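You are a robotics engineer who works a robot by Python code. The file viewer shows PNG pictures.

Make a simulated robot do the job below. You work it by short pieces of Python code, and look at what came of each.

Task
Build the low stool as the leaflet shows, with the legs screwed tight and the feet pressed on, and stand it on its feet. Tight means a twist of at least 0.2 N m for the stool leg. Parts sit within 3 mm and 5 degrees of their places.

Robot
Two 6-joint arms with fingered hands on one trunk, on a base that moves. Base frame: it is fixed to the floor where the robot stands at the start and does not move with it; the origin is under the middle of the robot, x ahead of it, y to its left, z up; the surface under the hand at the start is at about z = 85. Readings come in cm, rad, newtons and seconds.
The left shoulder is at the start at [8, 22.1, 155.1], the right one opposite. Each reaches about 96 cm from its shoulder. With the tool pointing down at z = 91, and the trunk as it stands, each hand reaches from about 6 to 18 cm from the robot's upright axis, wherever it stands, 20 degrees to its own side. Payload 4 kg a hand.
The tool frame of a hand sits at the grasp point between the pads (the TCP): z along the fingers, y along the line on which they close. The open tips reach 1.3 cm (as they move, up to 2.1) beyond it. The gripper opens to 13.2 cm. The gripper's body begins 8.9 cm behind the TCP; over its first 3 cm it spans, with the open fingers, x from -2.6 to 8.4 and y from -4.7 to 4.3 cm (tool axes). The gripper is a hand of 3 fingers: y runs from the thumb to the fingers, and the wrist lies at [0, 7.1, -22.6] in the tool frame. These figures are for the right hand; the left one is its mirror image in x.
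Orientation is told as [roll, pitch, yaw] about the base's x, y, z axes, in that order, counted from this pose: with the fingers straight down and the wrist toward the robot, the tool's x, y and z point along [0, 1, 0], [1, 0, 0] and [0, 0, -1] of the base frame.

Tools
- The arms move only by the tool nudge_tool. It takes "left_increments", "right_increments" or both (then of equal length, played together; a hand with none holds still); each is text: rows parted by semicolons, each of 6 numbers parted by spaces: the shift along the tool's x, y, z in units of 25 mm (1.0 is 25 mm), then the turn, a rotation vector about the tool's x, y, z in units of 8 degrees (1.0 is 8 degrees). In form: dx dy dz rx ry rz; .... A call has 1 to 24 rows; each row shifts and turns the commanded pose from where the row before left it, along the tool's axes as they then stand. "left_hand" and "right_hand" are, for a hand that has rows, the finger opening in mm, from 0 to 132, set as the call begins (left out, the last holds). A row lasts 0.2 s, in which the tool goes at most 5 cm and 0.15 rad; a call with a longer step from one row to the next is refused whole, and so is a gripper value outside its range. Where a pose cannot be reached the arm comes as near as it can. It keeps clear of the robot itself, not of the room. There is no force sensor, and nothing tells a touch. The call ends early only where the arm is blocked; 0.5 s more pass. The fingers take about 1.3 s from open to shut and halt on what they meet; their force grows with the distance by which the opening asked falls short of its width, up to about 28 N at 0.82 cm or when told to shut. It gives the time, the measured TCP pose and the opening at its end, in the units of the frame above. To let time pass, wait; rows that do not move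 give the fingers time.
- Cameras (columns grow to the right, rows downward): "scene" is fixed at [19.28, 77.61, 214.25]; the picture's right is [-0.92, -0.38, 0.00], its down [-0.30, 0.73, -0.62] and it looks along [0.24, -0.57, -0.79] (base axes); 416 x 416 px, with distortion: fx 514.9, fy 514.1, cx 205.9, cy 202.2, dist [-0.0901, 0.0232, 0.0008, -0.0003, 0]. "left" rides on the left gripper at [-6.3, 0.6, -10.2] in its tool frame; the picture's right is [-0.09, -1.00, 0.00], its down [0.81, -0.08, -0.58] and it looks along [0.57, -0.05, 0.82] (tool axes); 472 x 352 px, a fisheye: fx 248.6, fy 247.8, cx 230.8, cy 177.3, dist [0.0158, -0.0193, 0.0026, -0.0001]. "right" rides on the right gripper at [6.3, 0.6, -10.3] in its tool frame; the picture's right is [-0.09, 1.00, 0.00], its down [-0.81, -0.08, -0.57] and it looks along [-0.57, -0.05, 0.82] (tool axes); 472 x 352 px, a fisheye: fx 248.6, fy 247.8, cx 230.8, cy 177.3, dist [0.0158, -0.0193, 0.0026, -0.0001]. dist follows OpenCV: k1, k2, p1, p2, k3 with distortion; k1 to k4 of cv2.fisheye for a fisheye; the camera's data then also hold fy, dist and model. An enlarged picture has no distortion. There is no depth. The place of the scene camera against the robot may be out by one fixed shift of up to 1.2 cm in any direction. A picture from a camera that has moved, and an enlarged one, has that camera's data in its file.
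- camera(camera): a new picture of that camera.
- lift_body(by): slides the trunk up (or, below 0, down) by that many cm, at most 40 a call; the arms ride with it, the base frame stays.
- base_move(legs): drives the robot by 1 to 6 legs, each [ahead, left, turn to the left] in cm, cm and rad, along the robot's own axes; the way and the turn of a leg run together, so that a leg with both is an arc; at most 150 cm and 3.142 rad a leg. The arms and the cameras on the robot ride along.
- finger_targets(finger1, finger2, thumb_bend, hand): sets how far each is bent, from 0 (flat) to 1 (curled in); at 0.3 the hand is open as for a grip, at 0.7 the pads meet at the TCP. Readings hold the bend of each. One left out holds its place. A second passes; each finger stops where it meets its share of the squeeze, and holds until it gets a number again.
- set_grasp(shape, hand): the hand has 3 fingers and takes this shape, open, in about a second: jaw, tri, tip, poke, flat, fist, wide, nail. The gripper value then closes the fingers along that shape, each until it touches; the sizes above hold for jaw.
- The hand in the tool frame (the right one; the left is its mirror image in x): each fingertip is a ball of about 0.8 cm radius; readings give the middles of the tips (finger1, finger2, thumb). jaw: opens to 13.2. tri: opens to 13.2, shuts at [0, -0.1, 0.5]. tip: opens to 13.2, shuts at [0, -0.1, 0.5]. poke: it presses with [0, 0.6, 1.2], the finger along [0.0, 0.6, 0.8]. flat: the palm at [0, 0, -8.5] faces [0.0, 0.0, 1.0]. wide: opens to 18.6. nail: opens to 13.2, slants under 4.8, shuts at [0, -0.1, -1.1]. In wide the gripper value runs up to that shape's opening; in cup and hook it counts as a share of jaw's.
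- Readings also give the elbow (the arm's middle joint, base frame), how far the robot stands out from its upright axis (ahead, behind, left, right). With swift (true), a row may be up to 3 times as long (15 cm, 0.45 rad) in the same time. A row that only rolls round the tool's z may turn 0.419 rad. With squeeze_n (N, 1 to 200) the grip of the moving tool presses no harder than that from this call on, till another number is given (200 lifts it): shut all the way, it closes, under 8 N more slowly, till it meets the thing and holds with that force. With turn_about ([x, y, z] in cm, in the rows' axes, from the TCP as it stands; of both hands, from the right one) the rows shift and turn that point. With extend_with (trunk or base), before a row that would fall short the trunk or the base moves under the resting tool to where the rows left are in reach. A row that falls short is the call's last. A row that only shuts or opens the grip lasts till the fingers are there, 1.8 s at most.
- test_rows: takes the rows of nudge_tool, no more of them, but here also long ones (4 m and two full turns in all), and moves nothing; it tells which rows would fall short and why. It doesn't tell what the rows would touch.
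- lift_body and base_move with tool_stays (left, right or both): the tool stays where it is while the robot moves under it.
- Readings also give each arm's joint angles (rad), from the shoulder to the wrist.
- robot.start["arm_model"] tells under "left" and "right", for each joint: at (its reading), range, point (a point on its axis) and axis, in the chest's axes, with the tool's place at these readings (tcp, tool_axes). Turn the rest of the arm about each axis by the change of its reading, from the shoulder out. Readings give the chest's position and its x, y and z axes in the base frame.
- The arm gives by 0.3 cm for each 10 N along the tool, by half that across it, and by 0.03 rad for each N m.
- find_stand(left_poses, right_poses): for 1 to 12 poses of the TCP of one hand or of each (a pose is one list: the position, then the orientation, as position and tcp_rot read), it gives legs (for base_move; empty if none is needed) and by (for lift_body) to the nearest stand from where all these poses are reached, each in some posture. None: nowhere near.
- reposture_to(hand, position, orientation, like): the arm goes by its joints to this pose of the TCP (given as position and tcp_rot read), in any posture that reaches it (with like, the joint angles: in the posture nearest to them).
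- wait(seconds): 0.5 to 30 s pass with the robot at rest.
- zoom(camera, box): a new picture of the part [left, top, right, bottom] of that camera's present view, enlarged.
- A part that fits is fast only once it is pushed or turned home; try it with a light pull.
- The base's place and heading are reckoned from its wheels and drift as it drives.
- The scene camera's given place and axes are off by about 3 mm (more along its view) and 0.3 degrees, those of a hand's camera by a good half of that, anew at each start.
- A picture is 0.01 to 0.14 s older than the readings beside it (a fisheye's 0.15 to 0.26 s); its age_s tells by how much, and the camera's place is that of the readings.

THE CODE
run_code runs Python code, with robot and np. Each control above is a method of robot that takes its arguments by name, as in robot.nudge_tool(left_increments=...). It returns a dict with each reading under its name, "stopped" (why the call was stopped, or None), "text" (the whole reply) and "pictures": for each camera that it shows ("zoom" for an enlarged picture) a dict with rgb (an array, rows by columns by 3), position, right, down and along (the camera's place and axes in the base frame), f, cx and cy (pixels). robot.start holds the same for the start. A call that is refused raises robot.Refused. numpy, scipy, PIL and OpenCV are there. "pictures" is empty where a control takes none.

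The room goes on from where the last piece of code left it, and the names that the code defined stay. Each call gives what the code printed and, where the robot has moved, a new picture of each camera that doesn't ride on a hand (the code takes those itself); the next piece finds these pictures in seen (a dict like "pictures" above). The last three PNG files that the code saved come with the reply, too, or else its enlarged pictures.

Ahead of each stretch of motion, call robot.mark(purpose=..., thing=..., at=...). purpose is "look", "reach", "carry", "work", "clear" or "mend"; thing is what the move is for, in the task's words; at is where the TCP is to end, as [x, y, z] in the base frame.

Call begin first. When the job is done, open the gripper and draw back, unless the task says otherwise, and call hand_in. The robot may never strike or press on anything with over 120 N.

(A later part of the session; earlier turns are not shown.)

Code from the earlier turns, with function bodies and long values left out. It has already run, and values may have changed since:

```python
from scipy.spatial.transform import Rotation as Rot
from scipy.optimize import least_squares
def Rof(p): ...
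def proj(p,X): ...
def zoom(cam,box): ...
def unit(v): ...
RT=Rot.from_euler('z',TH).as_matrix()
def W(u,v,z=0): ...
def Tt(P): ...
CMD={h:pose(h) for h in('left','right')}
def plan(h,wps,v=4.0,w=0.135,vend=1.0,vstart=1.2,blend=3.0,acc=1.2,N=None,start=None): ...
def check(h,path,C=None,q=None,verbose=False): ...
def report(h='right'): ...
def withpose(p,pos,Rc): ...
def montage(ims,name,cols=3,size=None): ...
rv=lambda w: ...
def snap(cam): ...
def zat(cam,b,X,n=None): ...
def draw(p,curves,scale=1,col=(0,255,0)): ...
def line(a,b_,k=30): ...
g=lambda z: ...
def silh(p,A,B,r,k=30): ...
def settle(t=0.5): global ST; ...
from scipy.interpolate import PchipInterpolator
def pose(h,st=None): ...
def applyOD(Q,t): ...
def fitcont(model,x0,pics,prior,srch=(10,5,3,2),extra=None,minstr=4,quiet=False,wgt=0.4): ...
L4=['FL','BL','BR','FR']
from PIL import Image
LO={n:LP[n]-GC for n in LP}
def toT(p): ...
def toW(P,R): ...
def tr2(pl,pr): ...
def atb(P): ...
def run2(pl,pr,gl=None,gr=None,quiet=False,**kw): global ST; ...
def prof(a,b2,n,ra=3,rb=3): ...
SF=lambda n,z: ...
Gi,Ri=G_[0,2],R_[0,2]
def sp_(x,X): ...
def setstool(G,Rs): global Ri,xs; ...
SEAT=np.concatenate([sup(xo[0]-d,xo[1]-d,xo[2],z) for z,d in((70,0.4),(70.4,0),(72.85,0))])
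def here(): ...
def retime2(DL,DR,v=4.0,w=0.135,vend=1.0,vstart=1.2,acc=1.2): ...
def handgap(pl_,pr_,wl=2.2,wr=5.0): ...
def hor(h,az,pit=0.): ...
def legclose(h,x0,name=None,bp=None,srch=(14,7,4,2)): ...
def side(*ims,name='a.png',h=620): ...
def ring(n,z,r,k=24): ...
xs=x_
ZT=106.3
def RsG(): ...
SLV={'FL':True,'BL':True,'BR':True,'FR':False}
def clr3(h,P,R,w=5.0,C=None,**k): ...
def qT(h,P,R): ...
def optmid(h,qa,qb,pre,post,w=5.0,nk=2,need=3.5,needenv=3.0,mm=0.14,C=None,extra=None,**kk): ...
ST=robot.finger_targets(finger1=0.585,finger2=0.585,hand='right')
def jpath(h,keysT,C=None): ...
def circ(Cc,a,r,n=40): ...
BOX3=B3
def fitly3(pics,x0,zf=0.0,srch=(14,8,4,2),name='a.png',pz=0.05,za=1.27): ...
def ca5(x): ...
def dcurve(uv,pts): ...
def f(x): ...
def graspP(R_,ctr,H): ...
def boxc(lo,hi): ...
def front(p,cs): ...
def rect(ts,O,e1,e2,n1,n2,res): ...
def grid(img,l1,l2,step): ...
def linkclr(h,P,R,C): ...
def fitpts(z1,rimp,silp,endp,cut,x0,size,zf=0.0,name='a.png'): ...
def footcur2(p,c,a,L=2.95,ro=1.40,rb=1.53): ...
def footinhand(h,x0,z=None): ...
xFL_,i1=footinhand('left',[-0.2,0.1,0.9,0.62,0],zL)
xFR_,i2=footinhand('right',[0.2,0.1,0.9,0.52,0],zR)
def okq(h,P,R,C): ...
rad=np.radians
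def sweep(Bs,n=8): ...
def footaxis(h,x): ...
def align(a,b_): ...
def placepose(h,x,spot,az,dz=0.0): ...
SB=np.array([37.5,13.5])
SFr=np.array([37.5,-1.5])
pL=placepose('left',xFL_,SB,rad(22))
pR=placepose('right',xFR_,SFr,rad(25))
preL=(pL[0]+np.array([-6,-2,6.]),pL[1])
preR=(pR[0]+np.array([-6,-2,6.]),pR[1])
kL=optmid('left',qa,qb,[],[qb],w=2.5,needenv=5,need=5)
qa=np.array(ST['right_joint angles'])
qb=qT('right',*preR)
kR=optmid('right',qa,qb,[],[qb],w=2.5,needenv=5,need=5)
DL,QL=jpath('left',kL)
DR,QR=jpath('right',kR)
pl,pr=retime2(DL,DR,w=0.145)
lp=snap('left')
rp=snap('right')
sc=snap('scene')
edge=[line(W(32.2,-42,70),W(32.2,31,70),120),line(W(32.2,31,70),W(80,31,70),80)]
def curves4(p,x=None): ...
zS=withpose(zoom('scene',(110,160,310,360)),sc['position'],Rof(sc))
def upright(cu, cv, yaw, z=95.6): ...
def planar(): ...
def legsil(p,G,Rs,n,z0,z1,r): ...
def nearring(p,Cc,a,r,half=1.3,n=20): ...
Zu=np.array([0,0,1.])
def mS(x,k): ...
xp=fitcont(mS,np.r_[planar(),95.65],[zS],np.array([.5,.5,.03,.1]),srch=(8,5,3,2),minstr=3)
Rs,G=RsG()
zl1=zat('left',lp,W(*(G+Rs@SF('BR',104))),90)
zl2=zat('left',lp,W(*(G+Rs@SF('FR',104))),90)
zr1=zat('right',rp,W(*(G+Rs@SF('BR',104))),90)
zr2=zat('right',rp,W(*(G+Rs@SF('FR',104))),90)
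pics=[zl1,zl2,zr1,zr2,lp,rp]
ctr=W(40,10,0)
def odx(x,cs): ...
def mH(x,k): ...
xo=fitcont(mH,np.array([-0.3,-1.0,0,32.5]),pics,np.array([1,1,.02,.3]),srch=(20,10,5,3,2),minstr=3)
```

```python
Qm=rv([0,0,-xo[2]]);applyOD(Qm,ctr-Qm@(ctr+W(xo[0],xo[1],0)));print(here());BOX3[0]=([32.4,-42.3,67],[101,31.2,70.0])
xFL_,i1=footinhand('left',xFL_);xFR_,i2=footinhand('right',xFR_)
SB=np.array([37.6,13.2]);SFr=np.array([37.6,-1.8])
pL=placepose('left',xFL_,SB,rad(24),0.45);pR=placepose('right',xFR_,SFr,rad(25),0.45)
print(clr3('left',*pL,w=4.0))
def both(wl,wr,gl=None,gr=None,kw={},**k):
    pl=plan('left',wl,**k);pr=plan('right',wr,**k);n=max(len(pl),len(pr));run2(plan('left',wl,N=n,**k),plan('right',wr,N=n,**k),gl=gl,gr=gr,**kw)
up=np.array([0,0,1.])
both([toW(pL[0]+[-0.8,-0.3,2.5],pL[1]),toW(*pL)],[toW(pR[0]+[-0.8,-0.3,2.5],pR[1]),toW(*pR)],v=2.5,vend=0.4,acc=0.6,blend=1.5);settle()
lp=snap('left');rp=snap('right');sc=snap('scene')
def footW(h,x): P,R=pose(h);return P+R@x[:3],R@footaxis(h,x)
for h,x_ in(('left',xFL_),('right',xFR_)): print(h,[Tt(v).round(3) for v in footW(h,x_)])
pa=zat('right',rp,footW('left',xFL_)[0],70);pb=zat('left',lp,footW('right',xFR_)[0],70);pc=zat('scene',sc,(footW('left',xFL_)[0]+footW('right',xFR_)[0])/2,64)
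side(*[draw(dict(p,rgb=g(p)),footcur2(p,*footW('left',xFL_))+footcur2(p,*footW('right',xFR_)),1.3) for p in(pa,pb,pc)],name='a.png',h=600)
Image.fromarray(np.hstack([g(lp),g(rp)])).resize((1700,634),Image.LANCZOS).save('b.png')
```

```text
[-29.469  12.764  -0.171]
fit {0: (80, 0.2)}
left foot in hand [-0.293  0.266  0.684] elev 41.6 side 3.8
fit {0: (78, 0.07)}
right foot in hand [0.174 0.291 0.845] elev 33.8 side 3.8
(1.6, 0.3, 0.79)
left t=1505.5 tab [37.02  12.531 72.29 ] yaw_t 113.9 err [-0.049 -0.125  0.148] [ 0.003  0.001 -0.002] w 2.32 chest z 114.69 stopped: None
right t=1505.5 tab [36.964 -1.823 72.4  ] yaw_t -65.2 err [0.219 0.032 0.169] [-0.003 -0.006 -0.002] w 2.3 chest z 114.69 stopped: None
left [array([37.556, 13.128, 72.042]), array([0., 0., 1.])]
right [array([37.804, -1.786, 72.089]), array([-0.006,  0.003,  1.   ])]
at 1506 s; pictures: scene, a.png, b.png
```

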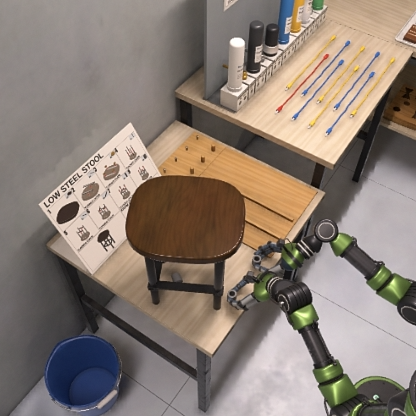

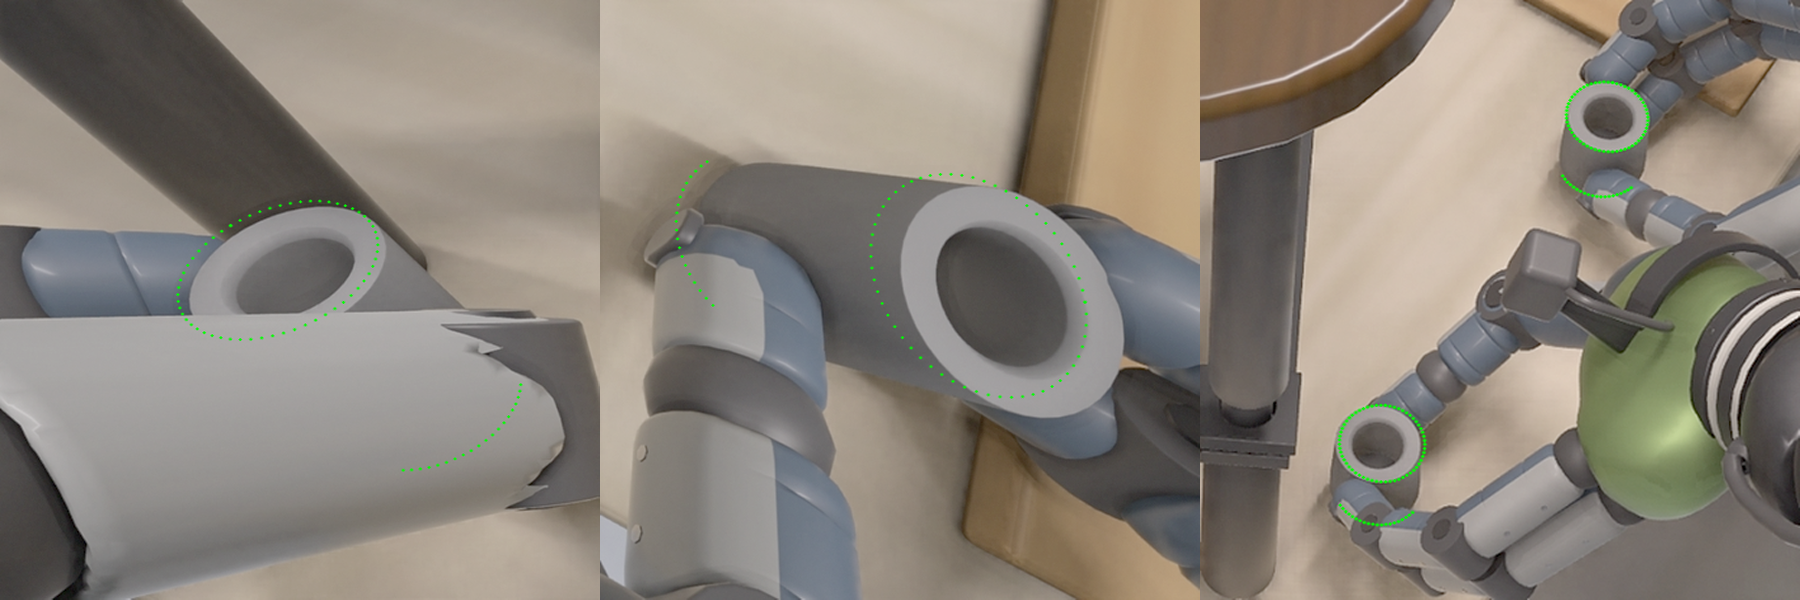

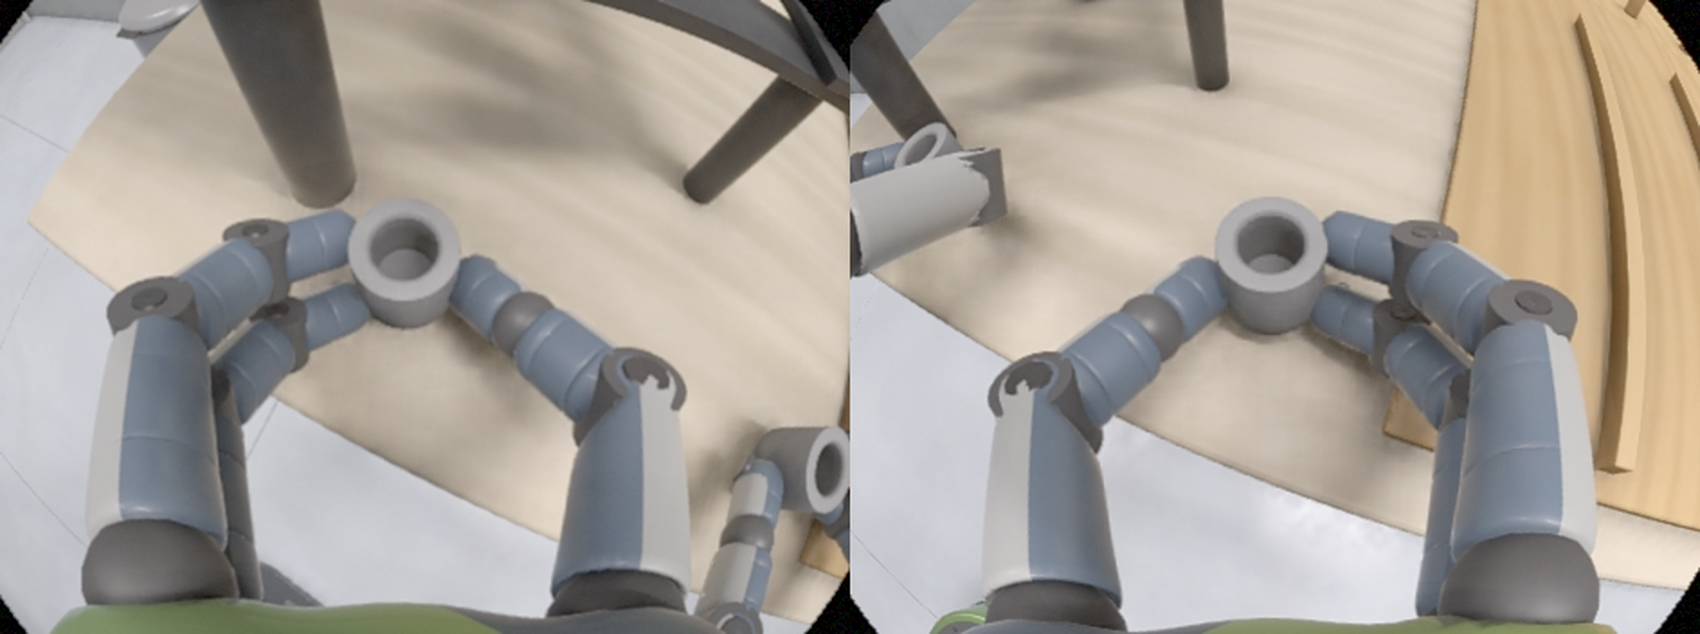

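```python
print({a+b_:np.linalg.norm(LO[a]-LO[b_]).round(3) for a,b_ in(('FR','BR'),('FL','BL'),('FR','FL'),('BR','BL'))})
cL=toT(CMD['left']);cR=toT(CMD['right'])
both([toW(cL[0]+[0.05,0.08,-0.47],cL[1])],[toW(cR[0]+[-0.1,0,-0.5],cR[1])],v=0.25,vstart=0.2,vend=0.15,acc=0.1)
for h,x_ in(('left',xFL_),('right',xFR_)): print(h,[Tt(v).round(3) for v in footW(h,x_)])
run2([CMD['left']]*3,[CMD['right']]*3,gl=43,gr=43);settle()
lp=snap('left');rp=snap('right');sc=snap('scene')
def fitstand(pics,p0,z=70.0,name=None,srch=(16,8,4,2)):
    model=lambda x,k:footcur2(pics[k],W(x[0],x[1],z+1.475+x[2]),Zu)[:(1 if pics[k]['position'][2]>150 else 2)]
    x=fitcont(model,np.r_[p0[:2],0.],pics,np.array([.5,.5,.08]),srch=srch,minstr=1.5,quiet=True);return x,[draw(dict(p,rgb=g(p)),model(x,k),500/p['rgb'].shape[0]) for k,p in enumerate(pics)]
xa,ia=fitstand([zat('left',lp,W(*SB,71.7),110)],SB);xb,ib=fitstand([zat('right',rp,W(*SFr,71.7),110)],SFr)
xc,ic=fitstand([zat('scene',sc,W(*SB,71.7),30)],SB);xd,id_=fitstand([zat('scene',sc,W(*SFr,71.7),30)],SFr)
print(xa,xb,np.linalg.norm((xa-xb)[:2]),xc,xd,np.linalg.norm((xc-xd)[:2]));side(*(ia+ib+ic+id_),name='a.png',h=450)
```

```text
{'FRBR': np.float64(15.008), 'FLBL': np.float64(15.05), 'FRFL': np.float64(18.94), 'BRBL': np.float64(18.972)}
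left t=1507.2 tab [37.063 12.782 72.06 ] yaw_t 113.9 err [-0.056  0.046  0.388] [ 0.001 -0.002 -0.002] w 2.32 chest z 114.56 stopped: None
right t=1507.2 tab [36.856 -1.885 72.07 ] yaw_t -65.3 err [ 0.212 -0.03   0.339] [-0.004 -0.007 -0.005] w 2.25 chest z 114.56 stopped: None
left [array([37.596, 13.325, 71.844]), array([-0.002, -0.001,  1.   ])]
right [array([37.714, -1.835, 71.77 ]), array([-0.007,  0.004,  1.   ])]
left t=1509.3 tab [36.929 12.817 71.98 ] yaw_t 114.0 err [-0.19   0.081  0.308] [ 0.003  0.002 -0.001] w 4.39 chest z 114.56 stopped: None
right t=1509.3 tab [36.807 -1.93  71.93 ] yaw_t -65.3 err [ 0.162 -0.075  0.199] [-0.002 -0.006 -0.004] w 4.5 chest z 114.56 stopped: None
[37.639 13.227  0.002] [37.595 -1.725 -0.096] 14.952020906652518 [37.81  13.222 -0.004] [37.545 -1.559 -0.009] 14.783641338477585
at 1510 s; pictures: scene, a.png
```

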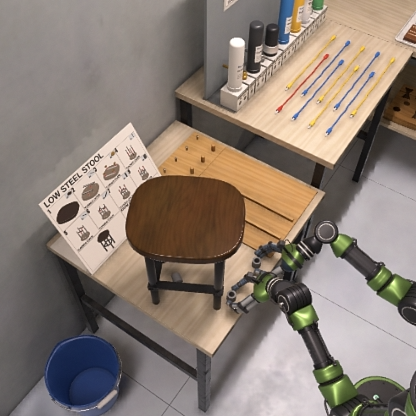

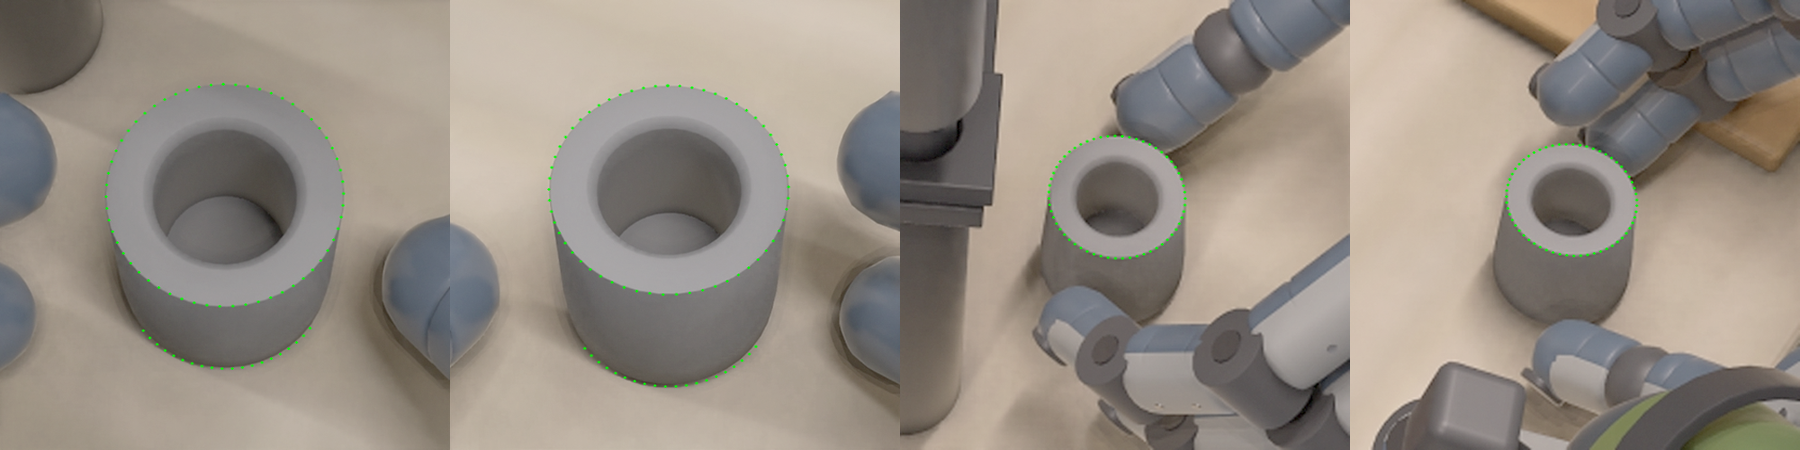

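```python
SB=np.array([37.7,13.22]);SFr=np.array([37.58,-1.66])
z0=zat('scene',sc,W(54.5,17.5,71.4),24);side(g(z0),name='c.png',h=600)
def tipsP(p): G,Rs=upright(*p[:3]);return {n:(G+Rs@SF(n,ZT))[:2] for n in L4}
def fromFR(fr,yaw): t=tipsP([0,0,yaw]);return np.r_[np.array(fr)-t['FR'],yaw]
P0=planar();P1s=fromFR([29.5,7.3],rad(-27));print(P0,P1s,tipsP(P0),tipsP(P1s))
F0=np.array([54.5,17.4])
def dpath(x,n=40):
    K=np.array([P0,x[:3],x[3:6],P1s]);return PchipInterpolator([0,1,2,3],K,axis=0)(np.linspace(0,3,n)) if False else __import__('scipy.interpolate',fromlist=['x']).CubicSpline([0,1,2,3],K,axis=0)(np.linspace(0,3,n))
def dcost(x,show=False):
    r=[];T=[tipsP(p) for p in dpath(x)]
    for t in T:
        for n in L4:
            r+=[max(0,4.9-np.linalg.norm(t[n]-F0)),max(0,4.6-np.linalg.norm(t[n]-SB)),max(0,4.6-np.linalg.norm(t[n]-SFr)),max(0,-2.5-t[n][1])]
        r.append(max(0,36.0-t['BR'][0]))
    L=[0.12*np.linalg.norm(T[i+1][n]-T[i][n]) for i in range(len(T)-1) for n in L4]
    if show:
        for t in T[::4]+[T[-1]]: print({n:t[n].round(1).tolist() for n in L4})
        print(max(r))
    return np.r_[r,L]
x0=np.r_[P0+(P1s-P0)/3+[2,-1,-0.1],P0+(P1s-P0)*2/3+[2,-1.5,-0.05]];xd_=least_squares(dcost,x0).x;dcost(xd_,True);print(np.degrees(dpath(xd_,10)[:,2]))
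```

```text
[51.925 15.78   0.493] [41.339  9.685 -0.471] {'FL': array([63.834, 13.63 ]), 'BL': array([56.719, 26.892]), 'BR': array([40.013, 17.903]), 'FR': array([47.135,  4.693])} {'FL': array([46.363, -1.325]), 'BL': array([53.202, 12.081]), 'BR': array([36.293, 20.682]), 'FR': array([29.5,  7.3])}
{'FL': [63.8, 13.6], 'BL': [56.7, 26.9], 'BR': [40.0, 17.9], 'FR': [47.1, 4.7]}
{'FL': [62.9, 11.1], 'BL': [57.7, 25.2], 'BR': [39.9, 18.6], 'FR': [45.2, 4.6]}
{'FL': [61.8, 8.7], 'BL': [58.5, 23.4], 'BR': [40.0, 19.3], 'FR': [43.3, 4.6]}
{'FL': [60.4, 6.4], 'BL': [59.2, 21.4], 'BR': [40.3, 19.8], 'FR': [41.6, 4.9]}
{'FL': [58.8, 4.3], 'BL': [59.5, 19.4], 'BR': [40.6, 20.2], 'FR': [39.9, 5.2]}
{'FL': [57.0, 2.6], 'BL': [59.5, 17.4], 'BR': [40.8, 20.5], 'FR': [38.4, 5.7]}
{'FL': [55.1, 1.1], 'BL': [59.1, 15.6], 'BR': [40.8, 20.6], 'FR': [36.8, 6.1]}
{'FL': [52.9, -0.0], 'BL': [58.1, 14.1], 'BR': [40.3, 20.7], 'FR': [35.2, 6.6]}
{'FL': [50.6, -0.8], 'BL': [56.8, 12.9], 'BR': [39.4, 20.7], 'FR': [33.4, 6.9]}
{'FL': [48.2, -1.2], 'BL': [54.9, 12.3], 'BR': [37.9, 20.7], 'FR': [31.3, 7.2]}
{'FL': [46.4, -1.3], 'BL': [53.2, 12.1], 'BR': [36.3, 20.7], 'FR': [29.5, 7.3]}
0.009679737160942281
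[ 28.244  19.724  11.173   2.861  -4.946 -11.978 -17.967 -22.647 -25.747 -27.   ]
at 1510 s; pictures: c.png
```

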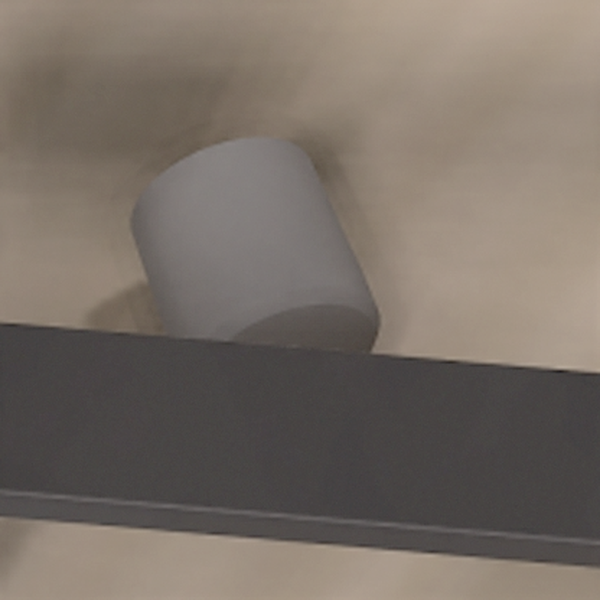

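```python
k=z0['rgb'].shape[0]/600
def f(x):
    c,a=ca5(np.r_[x[:2],71.37,x[2],-0.09]);O=c+a*1.48;B=c-a*1.48;s1,s2=silh(z0,O,B,1.46,5);sp=np.array([(143,260),(163,325),(318,182),(372,300)])*k
    return np.r_[dcurve(np.array([(132,220),(180,160),(260,136),(303,152)])*k,proj(z0,circ(O,a,1.4,120))),np.minimum(dcurve(sp,proj(z0,s1)),dcurve(sp,proj(z0,s2))),dcurve(np.array([(250,325),(320,305),(365,318)])*k,proj(z0,circ(B,a,1.35,120)))]
r_=least_squares(f,[54.5,17.5,rad(-40)]);xF0=r_.x;print(xF0[:2],np.degrees(xF0[2]),r_.fun.round(1))
T0=tipsP(P0);ZH=90.0
RL0=hor('left',rad(-5));RR0=hor('right',rad(45))
gL=np.r_[T0['BR'],ZH]+RL0[:,2]*0.1;gR=np.r_[T0['FR'],ZH]+RR0[:,2]*0.1
cL=toT(CMD['left']);cR=toT(CMD['right'])
def slerp(A,B,t): return rv(Rot.from_matrix(B@A.T).as_rotvec()*t)@A
wl=[(cL[0]-cL[1][:,2]*3.5+[-0.5,-0.2,1.0],cL[1]),(np.array([30.5,14,82.]),slerp(cL[1],RL0,0.55)),(gL-RL0[:,2]*7.5-[0,0,0.7],RL0),(gL-RL0[:,2]*3.5,RL0)]
wr=[(cR[0]-cR[1][:,2]*3.5+[-0.3,-0.2,1.2],cR[1]),(np.array([36.5,-4.5,83.]),slerp(cR[1],RR0,0.55)),(gR-RR0[:,2]*7.5-[0,0,0.7],RR0),(gR-RR0[:,2]*3.5,RR0)]
pl=plan('left',[toW(*w) for w in wl],N=14);pr=plan('right',[toW(*w) for w in wr],N=14)
for a,b_ in zip(pl,pr): print(clr3('left',*toT(a),w=5.5),clr3('right',*toT(b_),w=5.5),round(handgap(toT(a),toT(b_),5.5,5.5),1))
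robot.mark(purpose='reach',thing='stool legs BR and FR',at=atb(W(*gR)))
run2(pl[:2],pr[:2],quiet=True) if False else None
run2(pl,pr,gl=50,gr=50);settle()
lp=snap('left');rp=snap('right');Image.fromarray(np.hstack([draw(dict(p,rgb=g(p)),curves4(p),1.8) for p in(lp,rp)])).save('a.png')
```

```text
[55.29  17.649] -36.25021330154457 [0.4 2.1 2.9 0.4 3.2 0.3 3.8 1.1 2.6 2.2 1.2]
(2.2, 0.7, 0.77) (10.9, -0.4, 0.52) 3.6
(3.5, 2.0, 0.72) (11.6, -0.0, 0.49) 3.6
(4.7, 3.8, 0.64) (12.3, 1.2, 0.45) 3.7
(5.1, 5.2, 0.57) (12.1, 3.1, 0.42) 4.1
(5.1, 6.6, 0.5) (11.8, 4.8, 0.4) 5.0
(5.5, 8.0, 0.45) (11.9, 6.6, 0.38) 6.4
(6.0, 9.4, 0.4) (11.6, 8.4, 0.36) 7.9
(6.5, 10.9, 0.37) (10.5, 10.1, 0.35) 9.0
(6.2, 12.6, 0.35) (8.9, 11.9, 0.35) 9.7
(5.8, 14.3, 0.35) (7.2, 12.6, 0.34) 10.4
(5.6, 16.1, 0.35) (5.6, 12.3, 0.34) 11.1
(4.5, 17.3, 0.38) (4.1, 12.4, 0.35) 10.5
(3.2, 17.5, 0.42) (3.1, 12.6, 0.37) 9.2
(2.5, 17.7, 0.44) (2.5, 12.7, 0.38) 8.4
left t=1513.9 tab [36.6   18.148 90.11 ] yaw_t 85.3 err [-0.026 -0.052  0.11 ] [ 0.002 -0.     0.005] w 5.02 chest z 114.56 stopped: None
right t=1513.9 tab [44.889  2.199 90.03 ] yaw_t -45.1 err [ 0.159 -0.09   0.03 ] [-0.003 -0.004 -0.002] w 5.02 chest z 114.56 stopped: None
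at 1514 s; pictures: scene, a.png
```

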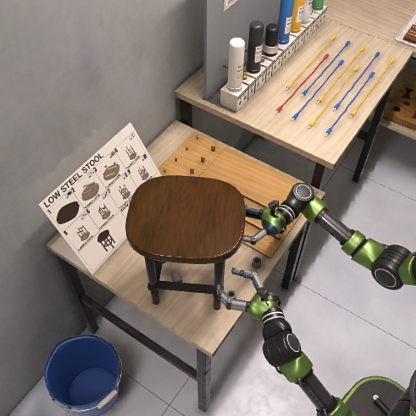

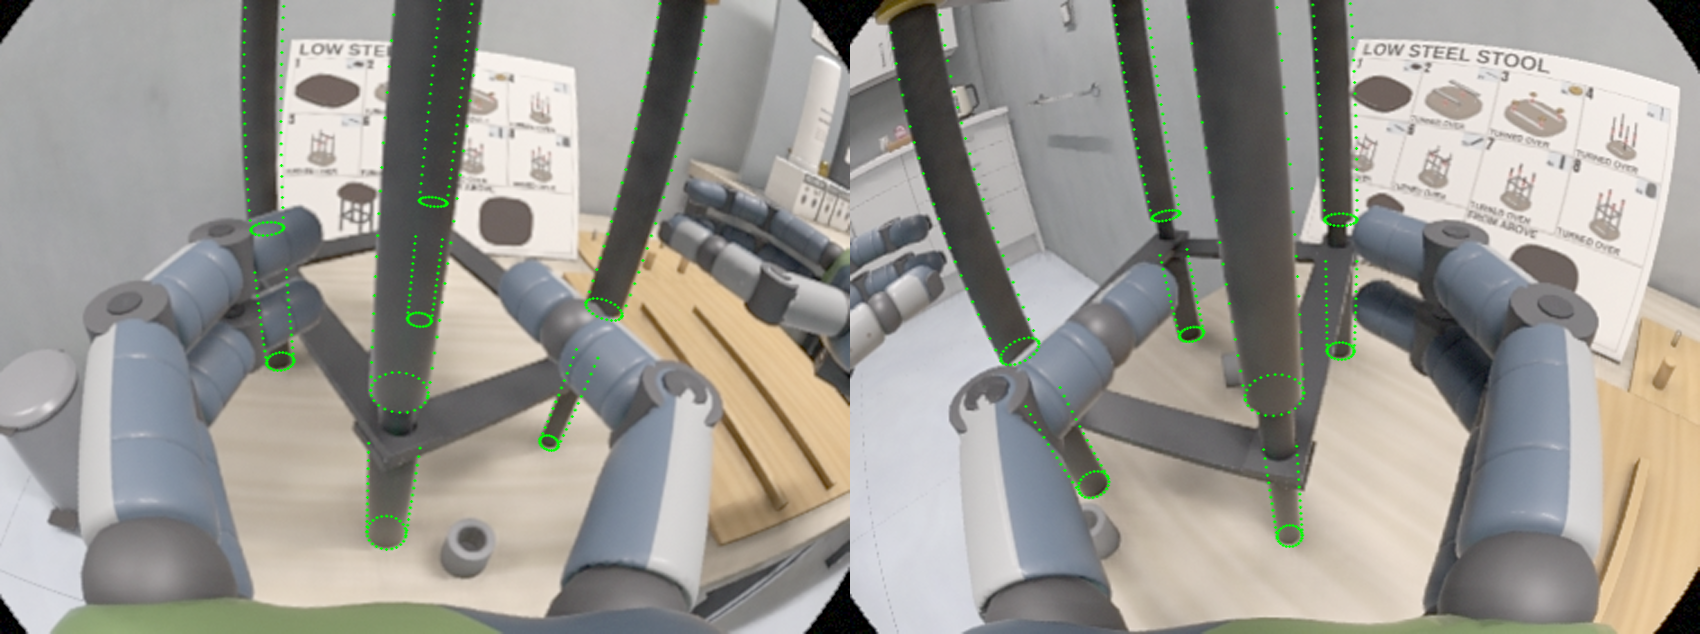

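```python
F0=xF0[:2];xd_=least_squares(dcost,xd_).x;dcost(xd_,True)
eL=toT(pose('left'))[0]-toT(CMD['left'])[0];eR=toT(pose('right'))[0]-toT(CMD['right'])[0]
both([toW(gL-0.5*eL,RL0)],[toW(gR-0.5*eR,RR0)],v=1.6,vend=0.4,acc=0.5,kw=dict(quiet=True))
run2([CMD['left']]*4,[CMD['right']]*4,gl=0,gr=0,squeeze_n=200);settle();print(ST['left_fingertips'],ST['right_fingertips'])
xl,i1=legclose('left',[0,-0.1,0,0]);xr,i2=legclose('right',[0,-0.1,0,0]);side(i1,i2,name='a.png',h=560)
```

```text
{'FL': [63.8, 13.6], 'BL': [56.7, 26.9], 'BR': [40.0, 17.9], 'FR': [47.1, 4.7]}
{'FL': [63.1, 10.9], 'BL': [58.1, 25.1], 'BR': [40.2, 18.7], 'FR': [45.3, 4.6]}
{'FL': [62.1, 8.3], 'BL': [59.2, 23.1], 'BR': [40.6, 19.4], 'FR': [43.5, 4.7]}
{'FL': [60.8, 6.0], 'BL': [60.0, 21.0], 'BR': [41.0, 20.0], 'FR': [41.9, 5.0]}
{'FL': [59.2, 4.0], 'BL': [60.3, 19.0], 'BR': [41.4, 20.4], 'FR': [40.3, 5.4]}
{'FL': [57.3, 2.3], 'BL': [60.2, 17.1], 'BR': [41.5, 20.6], 'FR': [38.7, 5.9]}
{'FL': [55.3, 0.9], 'BL': [59.6, 15.3], 'BR': [41.4, 20.7], 'FR': [37.2, 6.3]}
{'FL': [53.1, -0.1], 'BL': [58.6, 13.9], 'BR': [40.9, 20.7], 'FR': [35.5, 6.7]}
{'FL': [50.8, -0.8], 'BL': [57.0, 12.8], 'BR': [39.8, 20.7], 'FR': [33.6, 7.1]}
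{'FL': [48.3, -1.2], 'BL': [55.0, 12.2], 'BR': [38.1, 20.7], 'FR': [31.4, 7.3]}
{'FL': [46.4, -1.3], 'BL': [53.2, 12.1], 'BR': [36.3, 20.7], 'FR': [29.5, 7.3]}
0.011117946780124122
left t=1518.0 tab [40.242 17.907 90.02 ] yaw_t 85.4 err [ 0.094 -0.009  0.08 ] [0.002 0.001 0.006] w 1.9 chest z 114.57 stopped: None
right t=1518.0 tab [47.281  4.993 89.99 ] yaw_t -45.1 err [0.15  0.183 0.005] [-0.003 -0.004 -0.002] w 1.83 chest z 114.57 stopped: None
[[-1.24, 1.36, 0.53], [1.22, 1.34, 0.52], [0.04, -1.78, 0.26]] [[1.23, 1.48, 0.52], [-1.22, 1.38, 0.5], [0.02, -1.67, 0.32]]
fit {0: (88, 0.04)}
left leg in hand y,z,slopes [-0.03  -0.356  0.001 -0.006]
fit {0: (88, 0.22)}
right leg in hand y,z,slopes [ 0.044 -0.338  0.001  0.   ]
at 1519 s; pictures: scene, a.png
```

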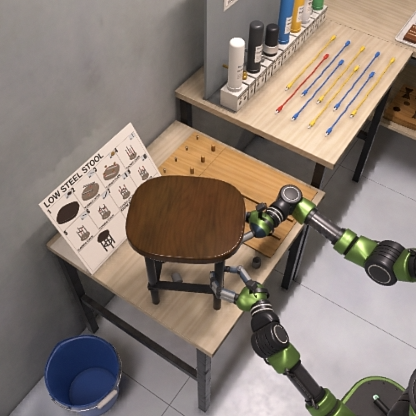

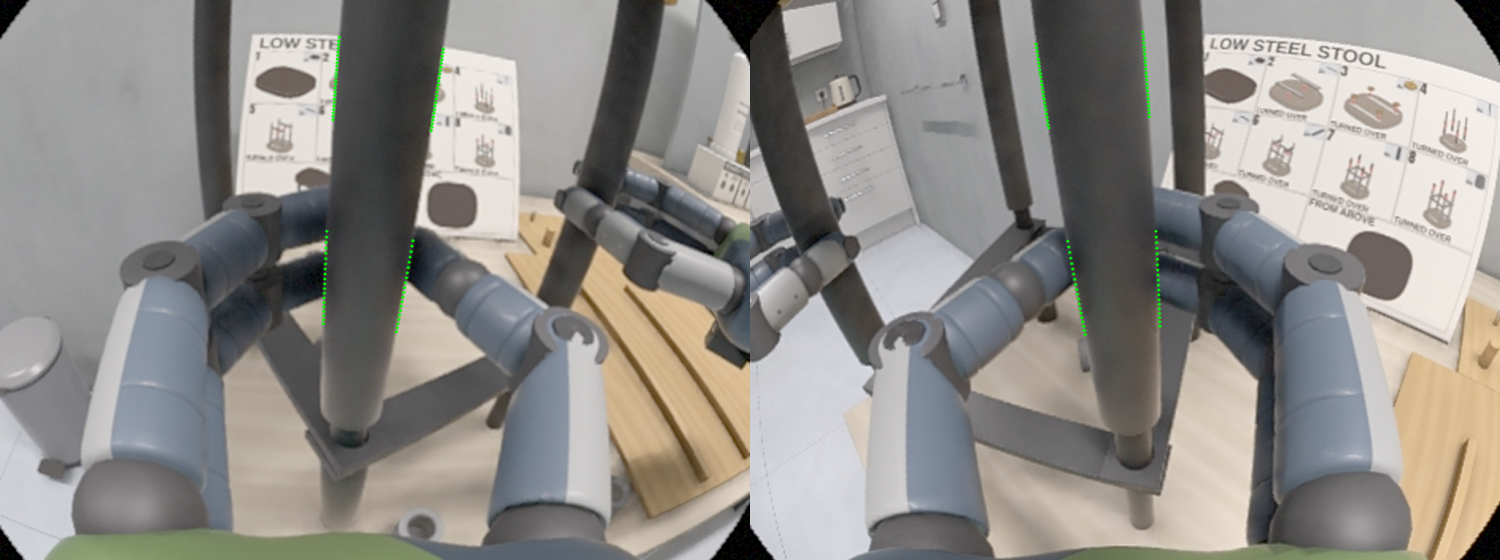

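```python
DP=dpath(xd_,201);cL0=toT(CMD['left']);cR0=toT(CMD['right'])
def dragpose(t):
    p=np.array([np.interp(t*200,np.arange(201),DP[:,i]) for i in range(3)]);T=tipsP(p);Q=rv([0,0,0.93*(p[2]-P0[2])]);out=[]
    for c,n,x_ in((cL0,'BR',xl),(cR0,'FR',xr)):
        lt=np.array([0,x_[0],x_[1]+0.15]);l0=c[0]+c[1]@lt;R_=Q@c[1];out.append(toW(l0+np.r_[T[n]-T0[n],0]-R_@lt,R_))
    return out,p
ps=[dragpose(t)[0] for t in np.linspace(0.05,1,20)];print(check('left',[p[0] for p in ps])[:2],check('right',[p[1] for p in ps])[:2],tr2([p[0] for p in ps],[p[1] for p in ps])[:120])
ps=[dragpose(t)[0] for t in prof(0,0.62,16,3,3)]
robot.mark(purpose='mend',thing='stool: bring its FR leg over the table edge for the sleeve',at=atb(dragpose(1)[0][1][0]))
run2([p[0] for p in ps],[p[1] for p in ps]);settle()
setstool(*upright(*dragpose(0.62)[1]))
def look4(name='a.png',box=(120,170,300,350),extra=()):
    global lp,rp,sc,zS
    lp=snap('left');rp=snap('right');sc=snap('scene');zS=withpose(zoom('scene',box),sc['position'],Rof(sc))
    Image.fromarray(np.hstack([draw(dict(p,rgb=g(p)),curves4(p)+list(extra),1.8) for p in(lp,rp)])).save(name)
    Image.fromarray(draw(dict(zS,rgb=g(zS)),curves4(zS)+list(extra),2.0)).save('b.png')
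look4()
```

```text
(0.147, 0.13) (0.469, 0.13) every row is in reach
left fingertips at the last pose, as now bent (base frame): [[43.4, 8.1, 91.3], [43.4, 8.1, 88.9],
left t=1522.1 tab [41.241 20.111 90.   ] yaw_t 43.3 err [-0.248 -0.491  0.06 ] [-0.006  0.003  0.002] w 0.68 chest z 114.57 stopped: None
right t=1522.1 tab [37.78   6.594 90.07 ] yaw_t -86.8 err [0.616 0.23  0.085] [-0.001  0.005  0.001] w 1.69 chest z 114.57 stopped: None
at 1523 s; pictures: scene, a.png, b.png
```

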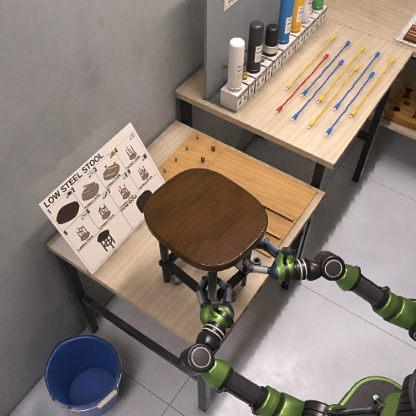

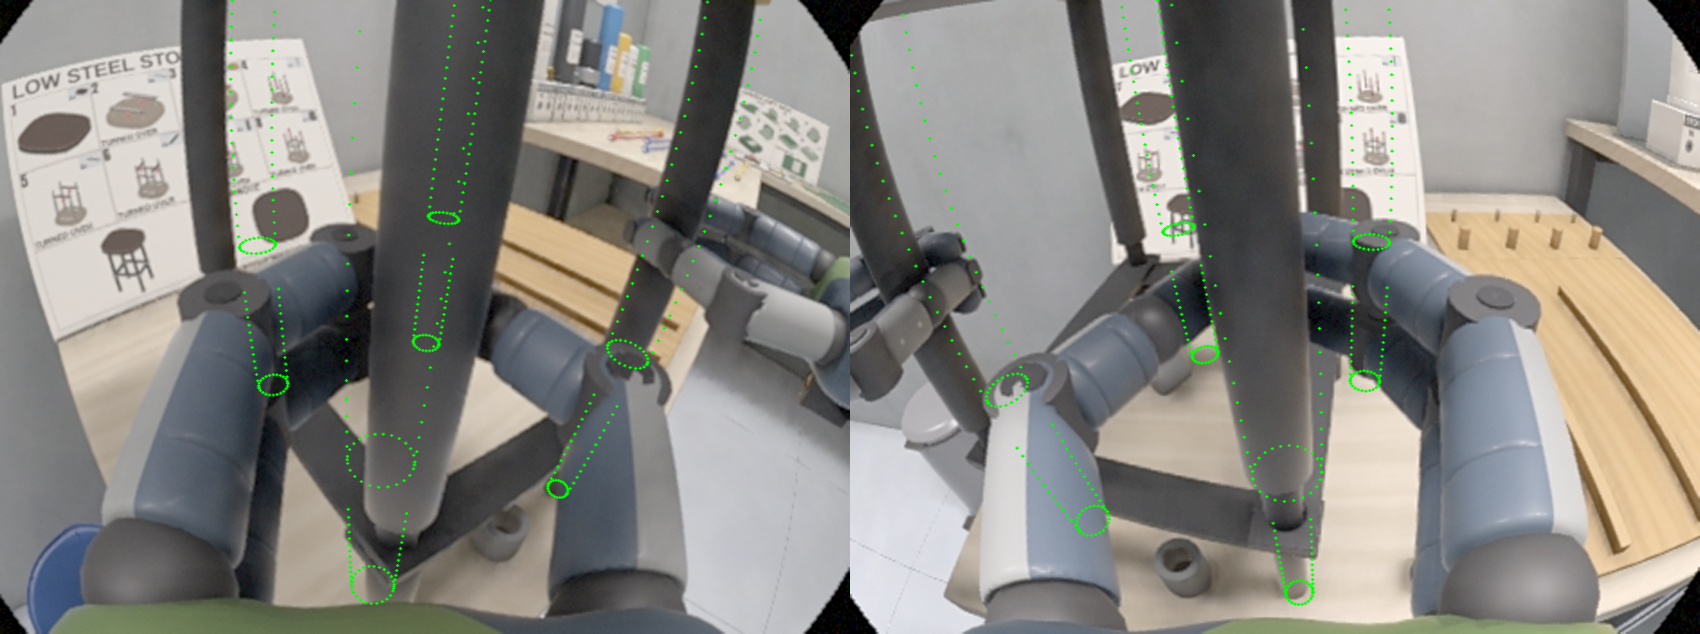

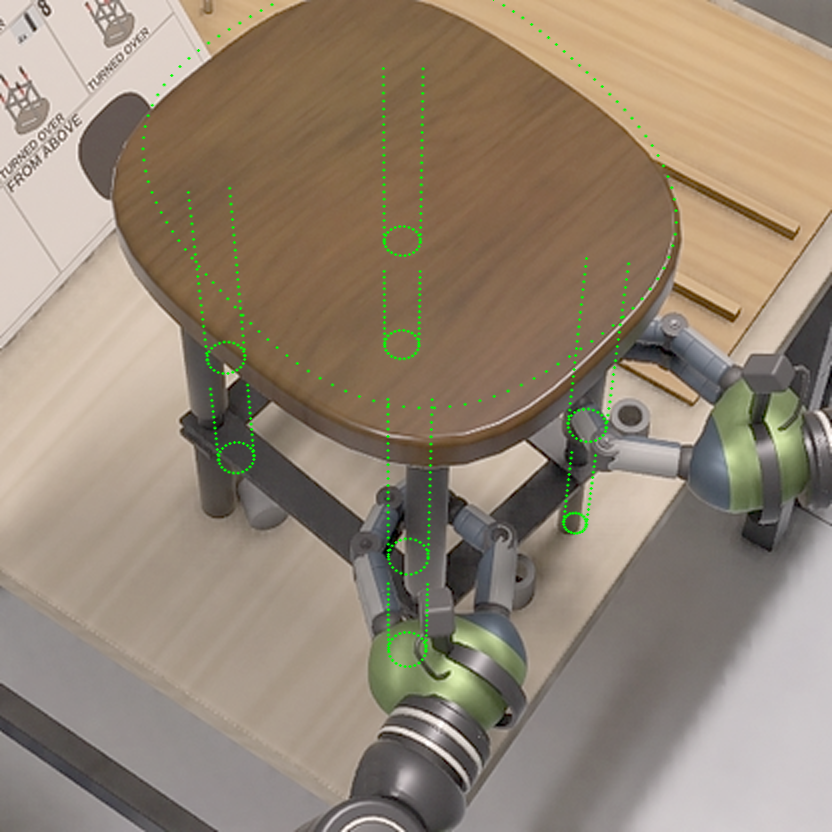

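```python
def fit6(x0,parts,seat=True,srch=(20,12,6,3,2),prior=(1,1,.5,.05,.05,.08),box=(120,160,300,340),tips=(),extra=()):
    """parts: {cam:[(leg,z0,z1,r),...]}"""
    global xs,sc,zS,lp,rp
    sc=snap('scene');zS=withpose(zoom('scene',box),sc['position'],Rof(sc));lp=snap('left');rp=snap('right');P={'scene':zS,'left':lp,'right':rp};cams=list(parts)
    def model(x,k):
        p=P[cams[k]];cs=[]
        for n,z0,z1,r in parts[cams[k]]: cs+=silh(p,sp_(x,SF(n,z0))[0],sp_(x,SF(n,z1))[0],r,max(8,int((z1-z0)*2.5)))
        if cams[k]=='scene' and seat: cs.append(sp_(x,SEAT[:120]))
        return cs
    ex=(lambda x:[(sp_(x,SF(n,ZT))[0][2]-z)/0.05 for n,z in tips]) if tips else None
    x=fitcont(model,x0,[P[c] for c in cams],np.array(prior),srch=srch,minstr=3,extra=ex);setstool(rv(x[3:6])@Ri@np.zeros(3)+x[:3],rv(x[3:6])@Ri)
    Rs,G=RsG();print('planar',planar()[:2].round(2),'yaw %.1f'%np.degrees(planar()[2]),'tilt %.1f'%np.degrees(np.arccos(-Rs[2,2])),{n:(G+Rs@SF(n,ZT)).round(2).tolist() for n in L4})
    Image.fromarray(draw(dict(zS,rgb=g(zS)),curves4(zS)+list(extra),2.0)).save('b.png')
    Image.fromarray(np.hstack([draw(dict(p,rgb=g(p)),curves4(p)+list(extra),1.8) for p in(lp,rp)])).save('a.png')
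    for h,n in(('left','BR'),('right','FR')):
        P_,R_=toT(pose(h));a=R_.T@(G+Rs@SF(n,80)-P_);d=R_.T@Rs[:,2];print(h,n,'in tool',(a-d*a[0]/d[0]).round(2),d.round(3))
setstool(*upright(*fromFR([37.4,6.6],rad(-8))))
fit6(xs.copy(),{'scene':[('BL',88,92,1.24),('BL',100,106,1.25),('FR',101,106,0.79)],'right':[('BL',80,92,1.24),('FR',80,84,1.24),('FR',89,93,1.24),('BR',78,84,1.24)],'left':[('BL',80,90,1.24),('BR',81,84,1.24),('BR',89,93,1.24),('FR',78,83,1.24)]})
print(ST['left_fingertips'],ST['right_fingertips'],dragpose(0.62)[1],tipsP(dragpose(0.62)[1]))
```

```text
fit {0: (182, 0.54), 1: (117, 0.26), 2: (110, 0.25)}
planar [47.84 12.76] yaw -8.4 tilt 0.4 {'FL': [56.23, 3.79, 70.23], 'BL': [58.41, 18.68, 70.15], 'BR': [39.64, 21.42, 70.06], 'FR': [37.49, 6.56, 70.14]}
left BR in tool [ 0.   -0.25 -2.19] [1.    0.005 0.007]
right FR in tool [ 0.   -0.11 -0.36] [-1.     0.005  0.009]
[[-1.23, -0.22, 0.08], [1.16, -0.3, -0.06], [0.0, -0.7, 0.0]] [[1.21, 1.3, 0.51], [-1.26, 1.31, 0.53], [0.02, -1.67, 0.32]] [48.313 10.801 -0.293] {'FL': array([55.207,  0.855]), 'BL': array([59.565, 15.26 ]), 'BR': array([41.399, 20.731]), 'FR': array([37.083,  6.357])}
at 1523 s; pictures: b.png, a.png
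```

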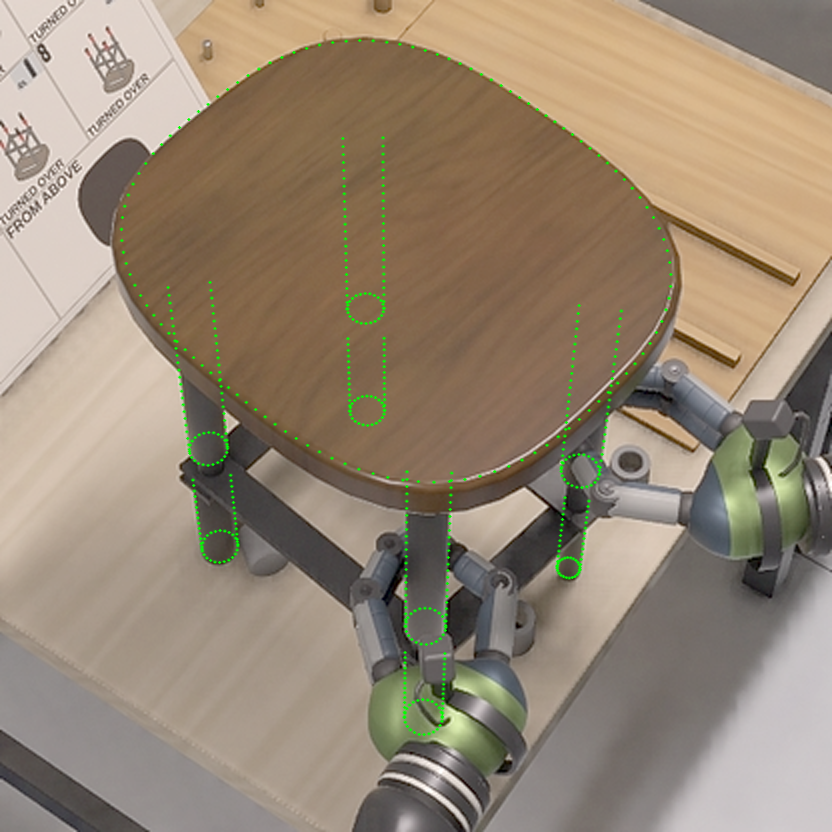

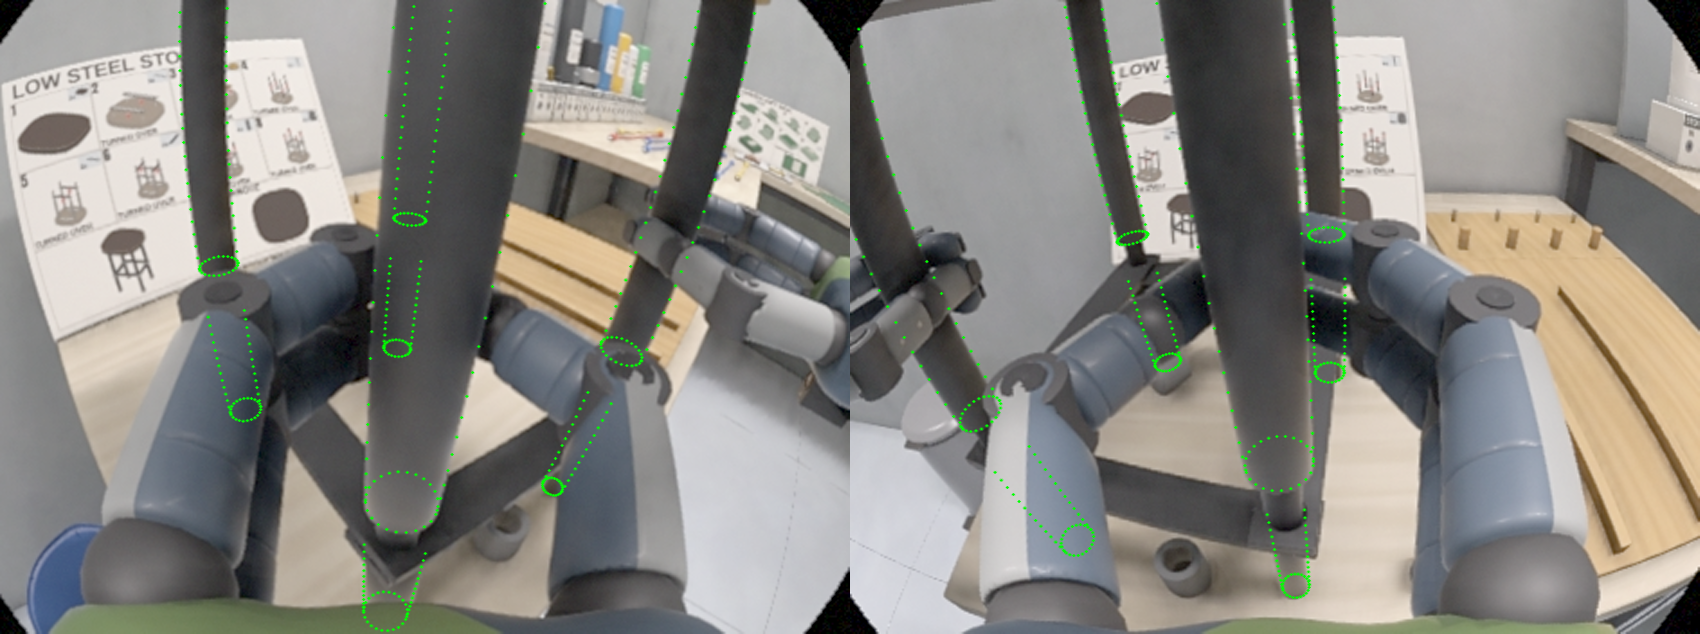

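```python
Rs,G=RsG();lb=G+Rs@SF('BR',86.3);RLn=hor('left',rad(-42));gL=lb-RLn[:,2]*0.62;gL[2]=90.0
cR=toT(CMD['right']);eR=toT(pose('right'))[0]-cR[0];cL=toT(CMD['left']);eL=toT(pose('left'))[0]-cL[0]
pr=[toW(cR[0]+eR*0.7*t,cR[1]) for t in(0.5,1,1,1,1,1,1,1)]
pl=[toW(cL[0]+eL*0.6*t,cL[1]) for t in(0.5,1,1,1)]+[toW((cL[0]+eL*0.6)*(1-t)+gL*t,slerp(cL[1],RLn,t)) for t in(0.25,0.62,0.9,1)]
robot.mark(purpose='mend',thing='stool leg BR: grip anew',at=atb(W(*gL)))
run2(pl,pr,gl=46);settle();report('left');report('right')
xl,i1=legclose('left',[0,0.6,0,0],srch=(20,10,5,2));xr,i2=legclose('right',[0,-0.36,0,0]);side(i1,i2,name='a.png',h=560)
```

```text
left t=1525.2 tab [38.92  21.857 90.13 ] yaw_t 47.9 err [-0.178 -0.09   0.13 ] [-0.002  0.001 -0.002] w 4.57 chest z 114.57 stopped: None
right t=1525.2 tab [37.839  6.569 90.07 ] yaw_t -87.0 err [0.251 0.046 0.026] [-0.     0.005 -0.003] w 1.72 chest z 114.57 stopped: None
left t=1525.7 tab [38.904 21.842 90.13 ] yaw_t 47.9 err [-0.194 -0.106  0.13 ] [-0.002  0.001 -0.002] w 4.57 chest z 114.57 stopped: None
right t=1525.7 tab [37.841  6.56  90.07 ] yaw_t -87.0 err [0.253 0.036 0.026] [-0.     0.005 -0.003] w 1.72 chest z 114.57 stopped: None
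fit {0: (88, 0.02)}
left leg in hand y,z,slopes [-0.013  0.748 -0.005 -0.004]
fit {0: (88, 0.23)}
right leg in hand y,z,slopes [-0.013 -0.606  0.005 -0.015]
at 1526 s; pictures: scene, a.png
```

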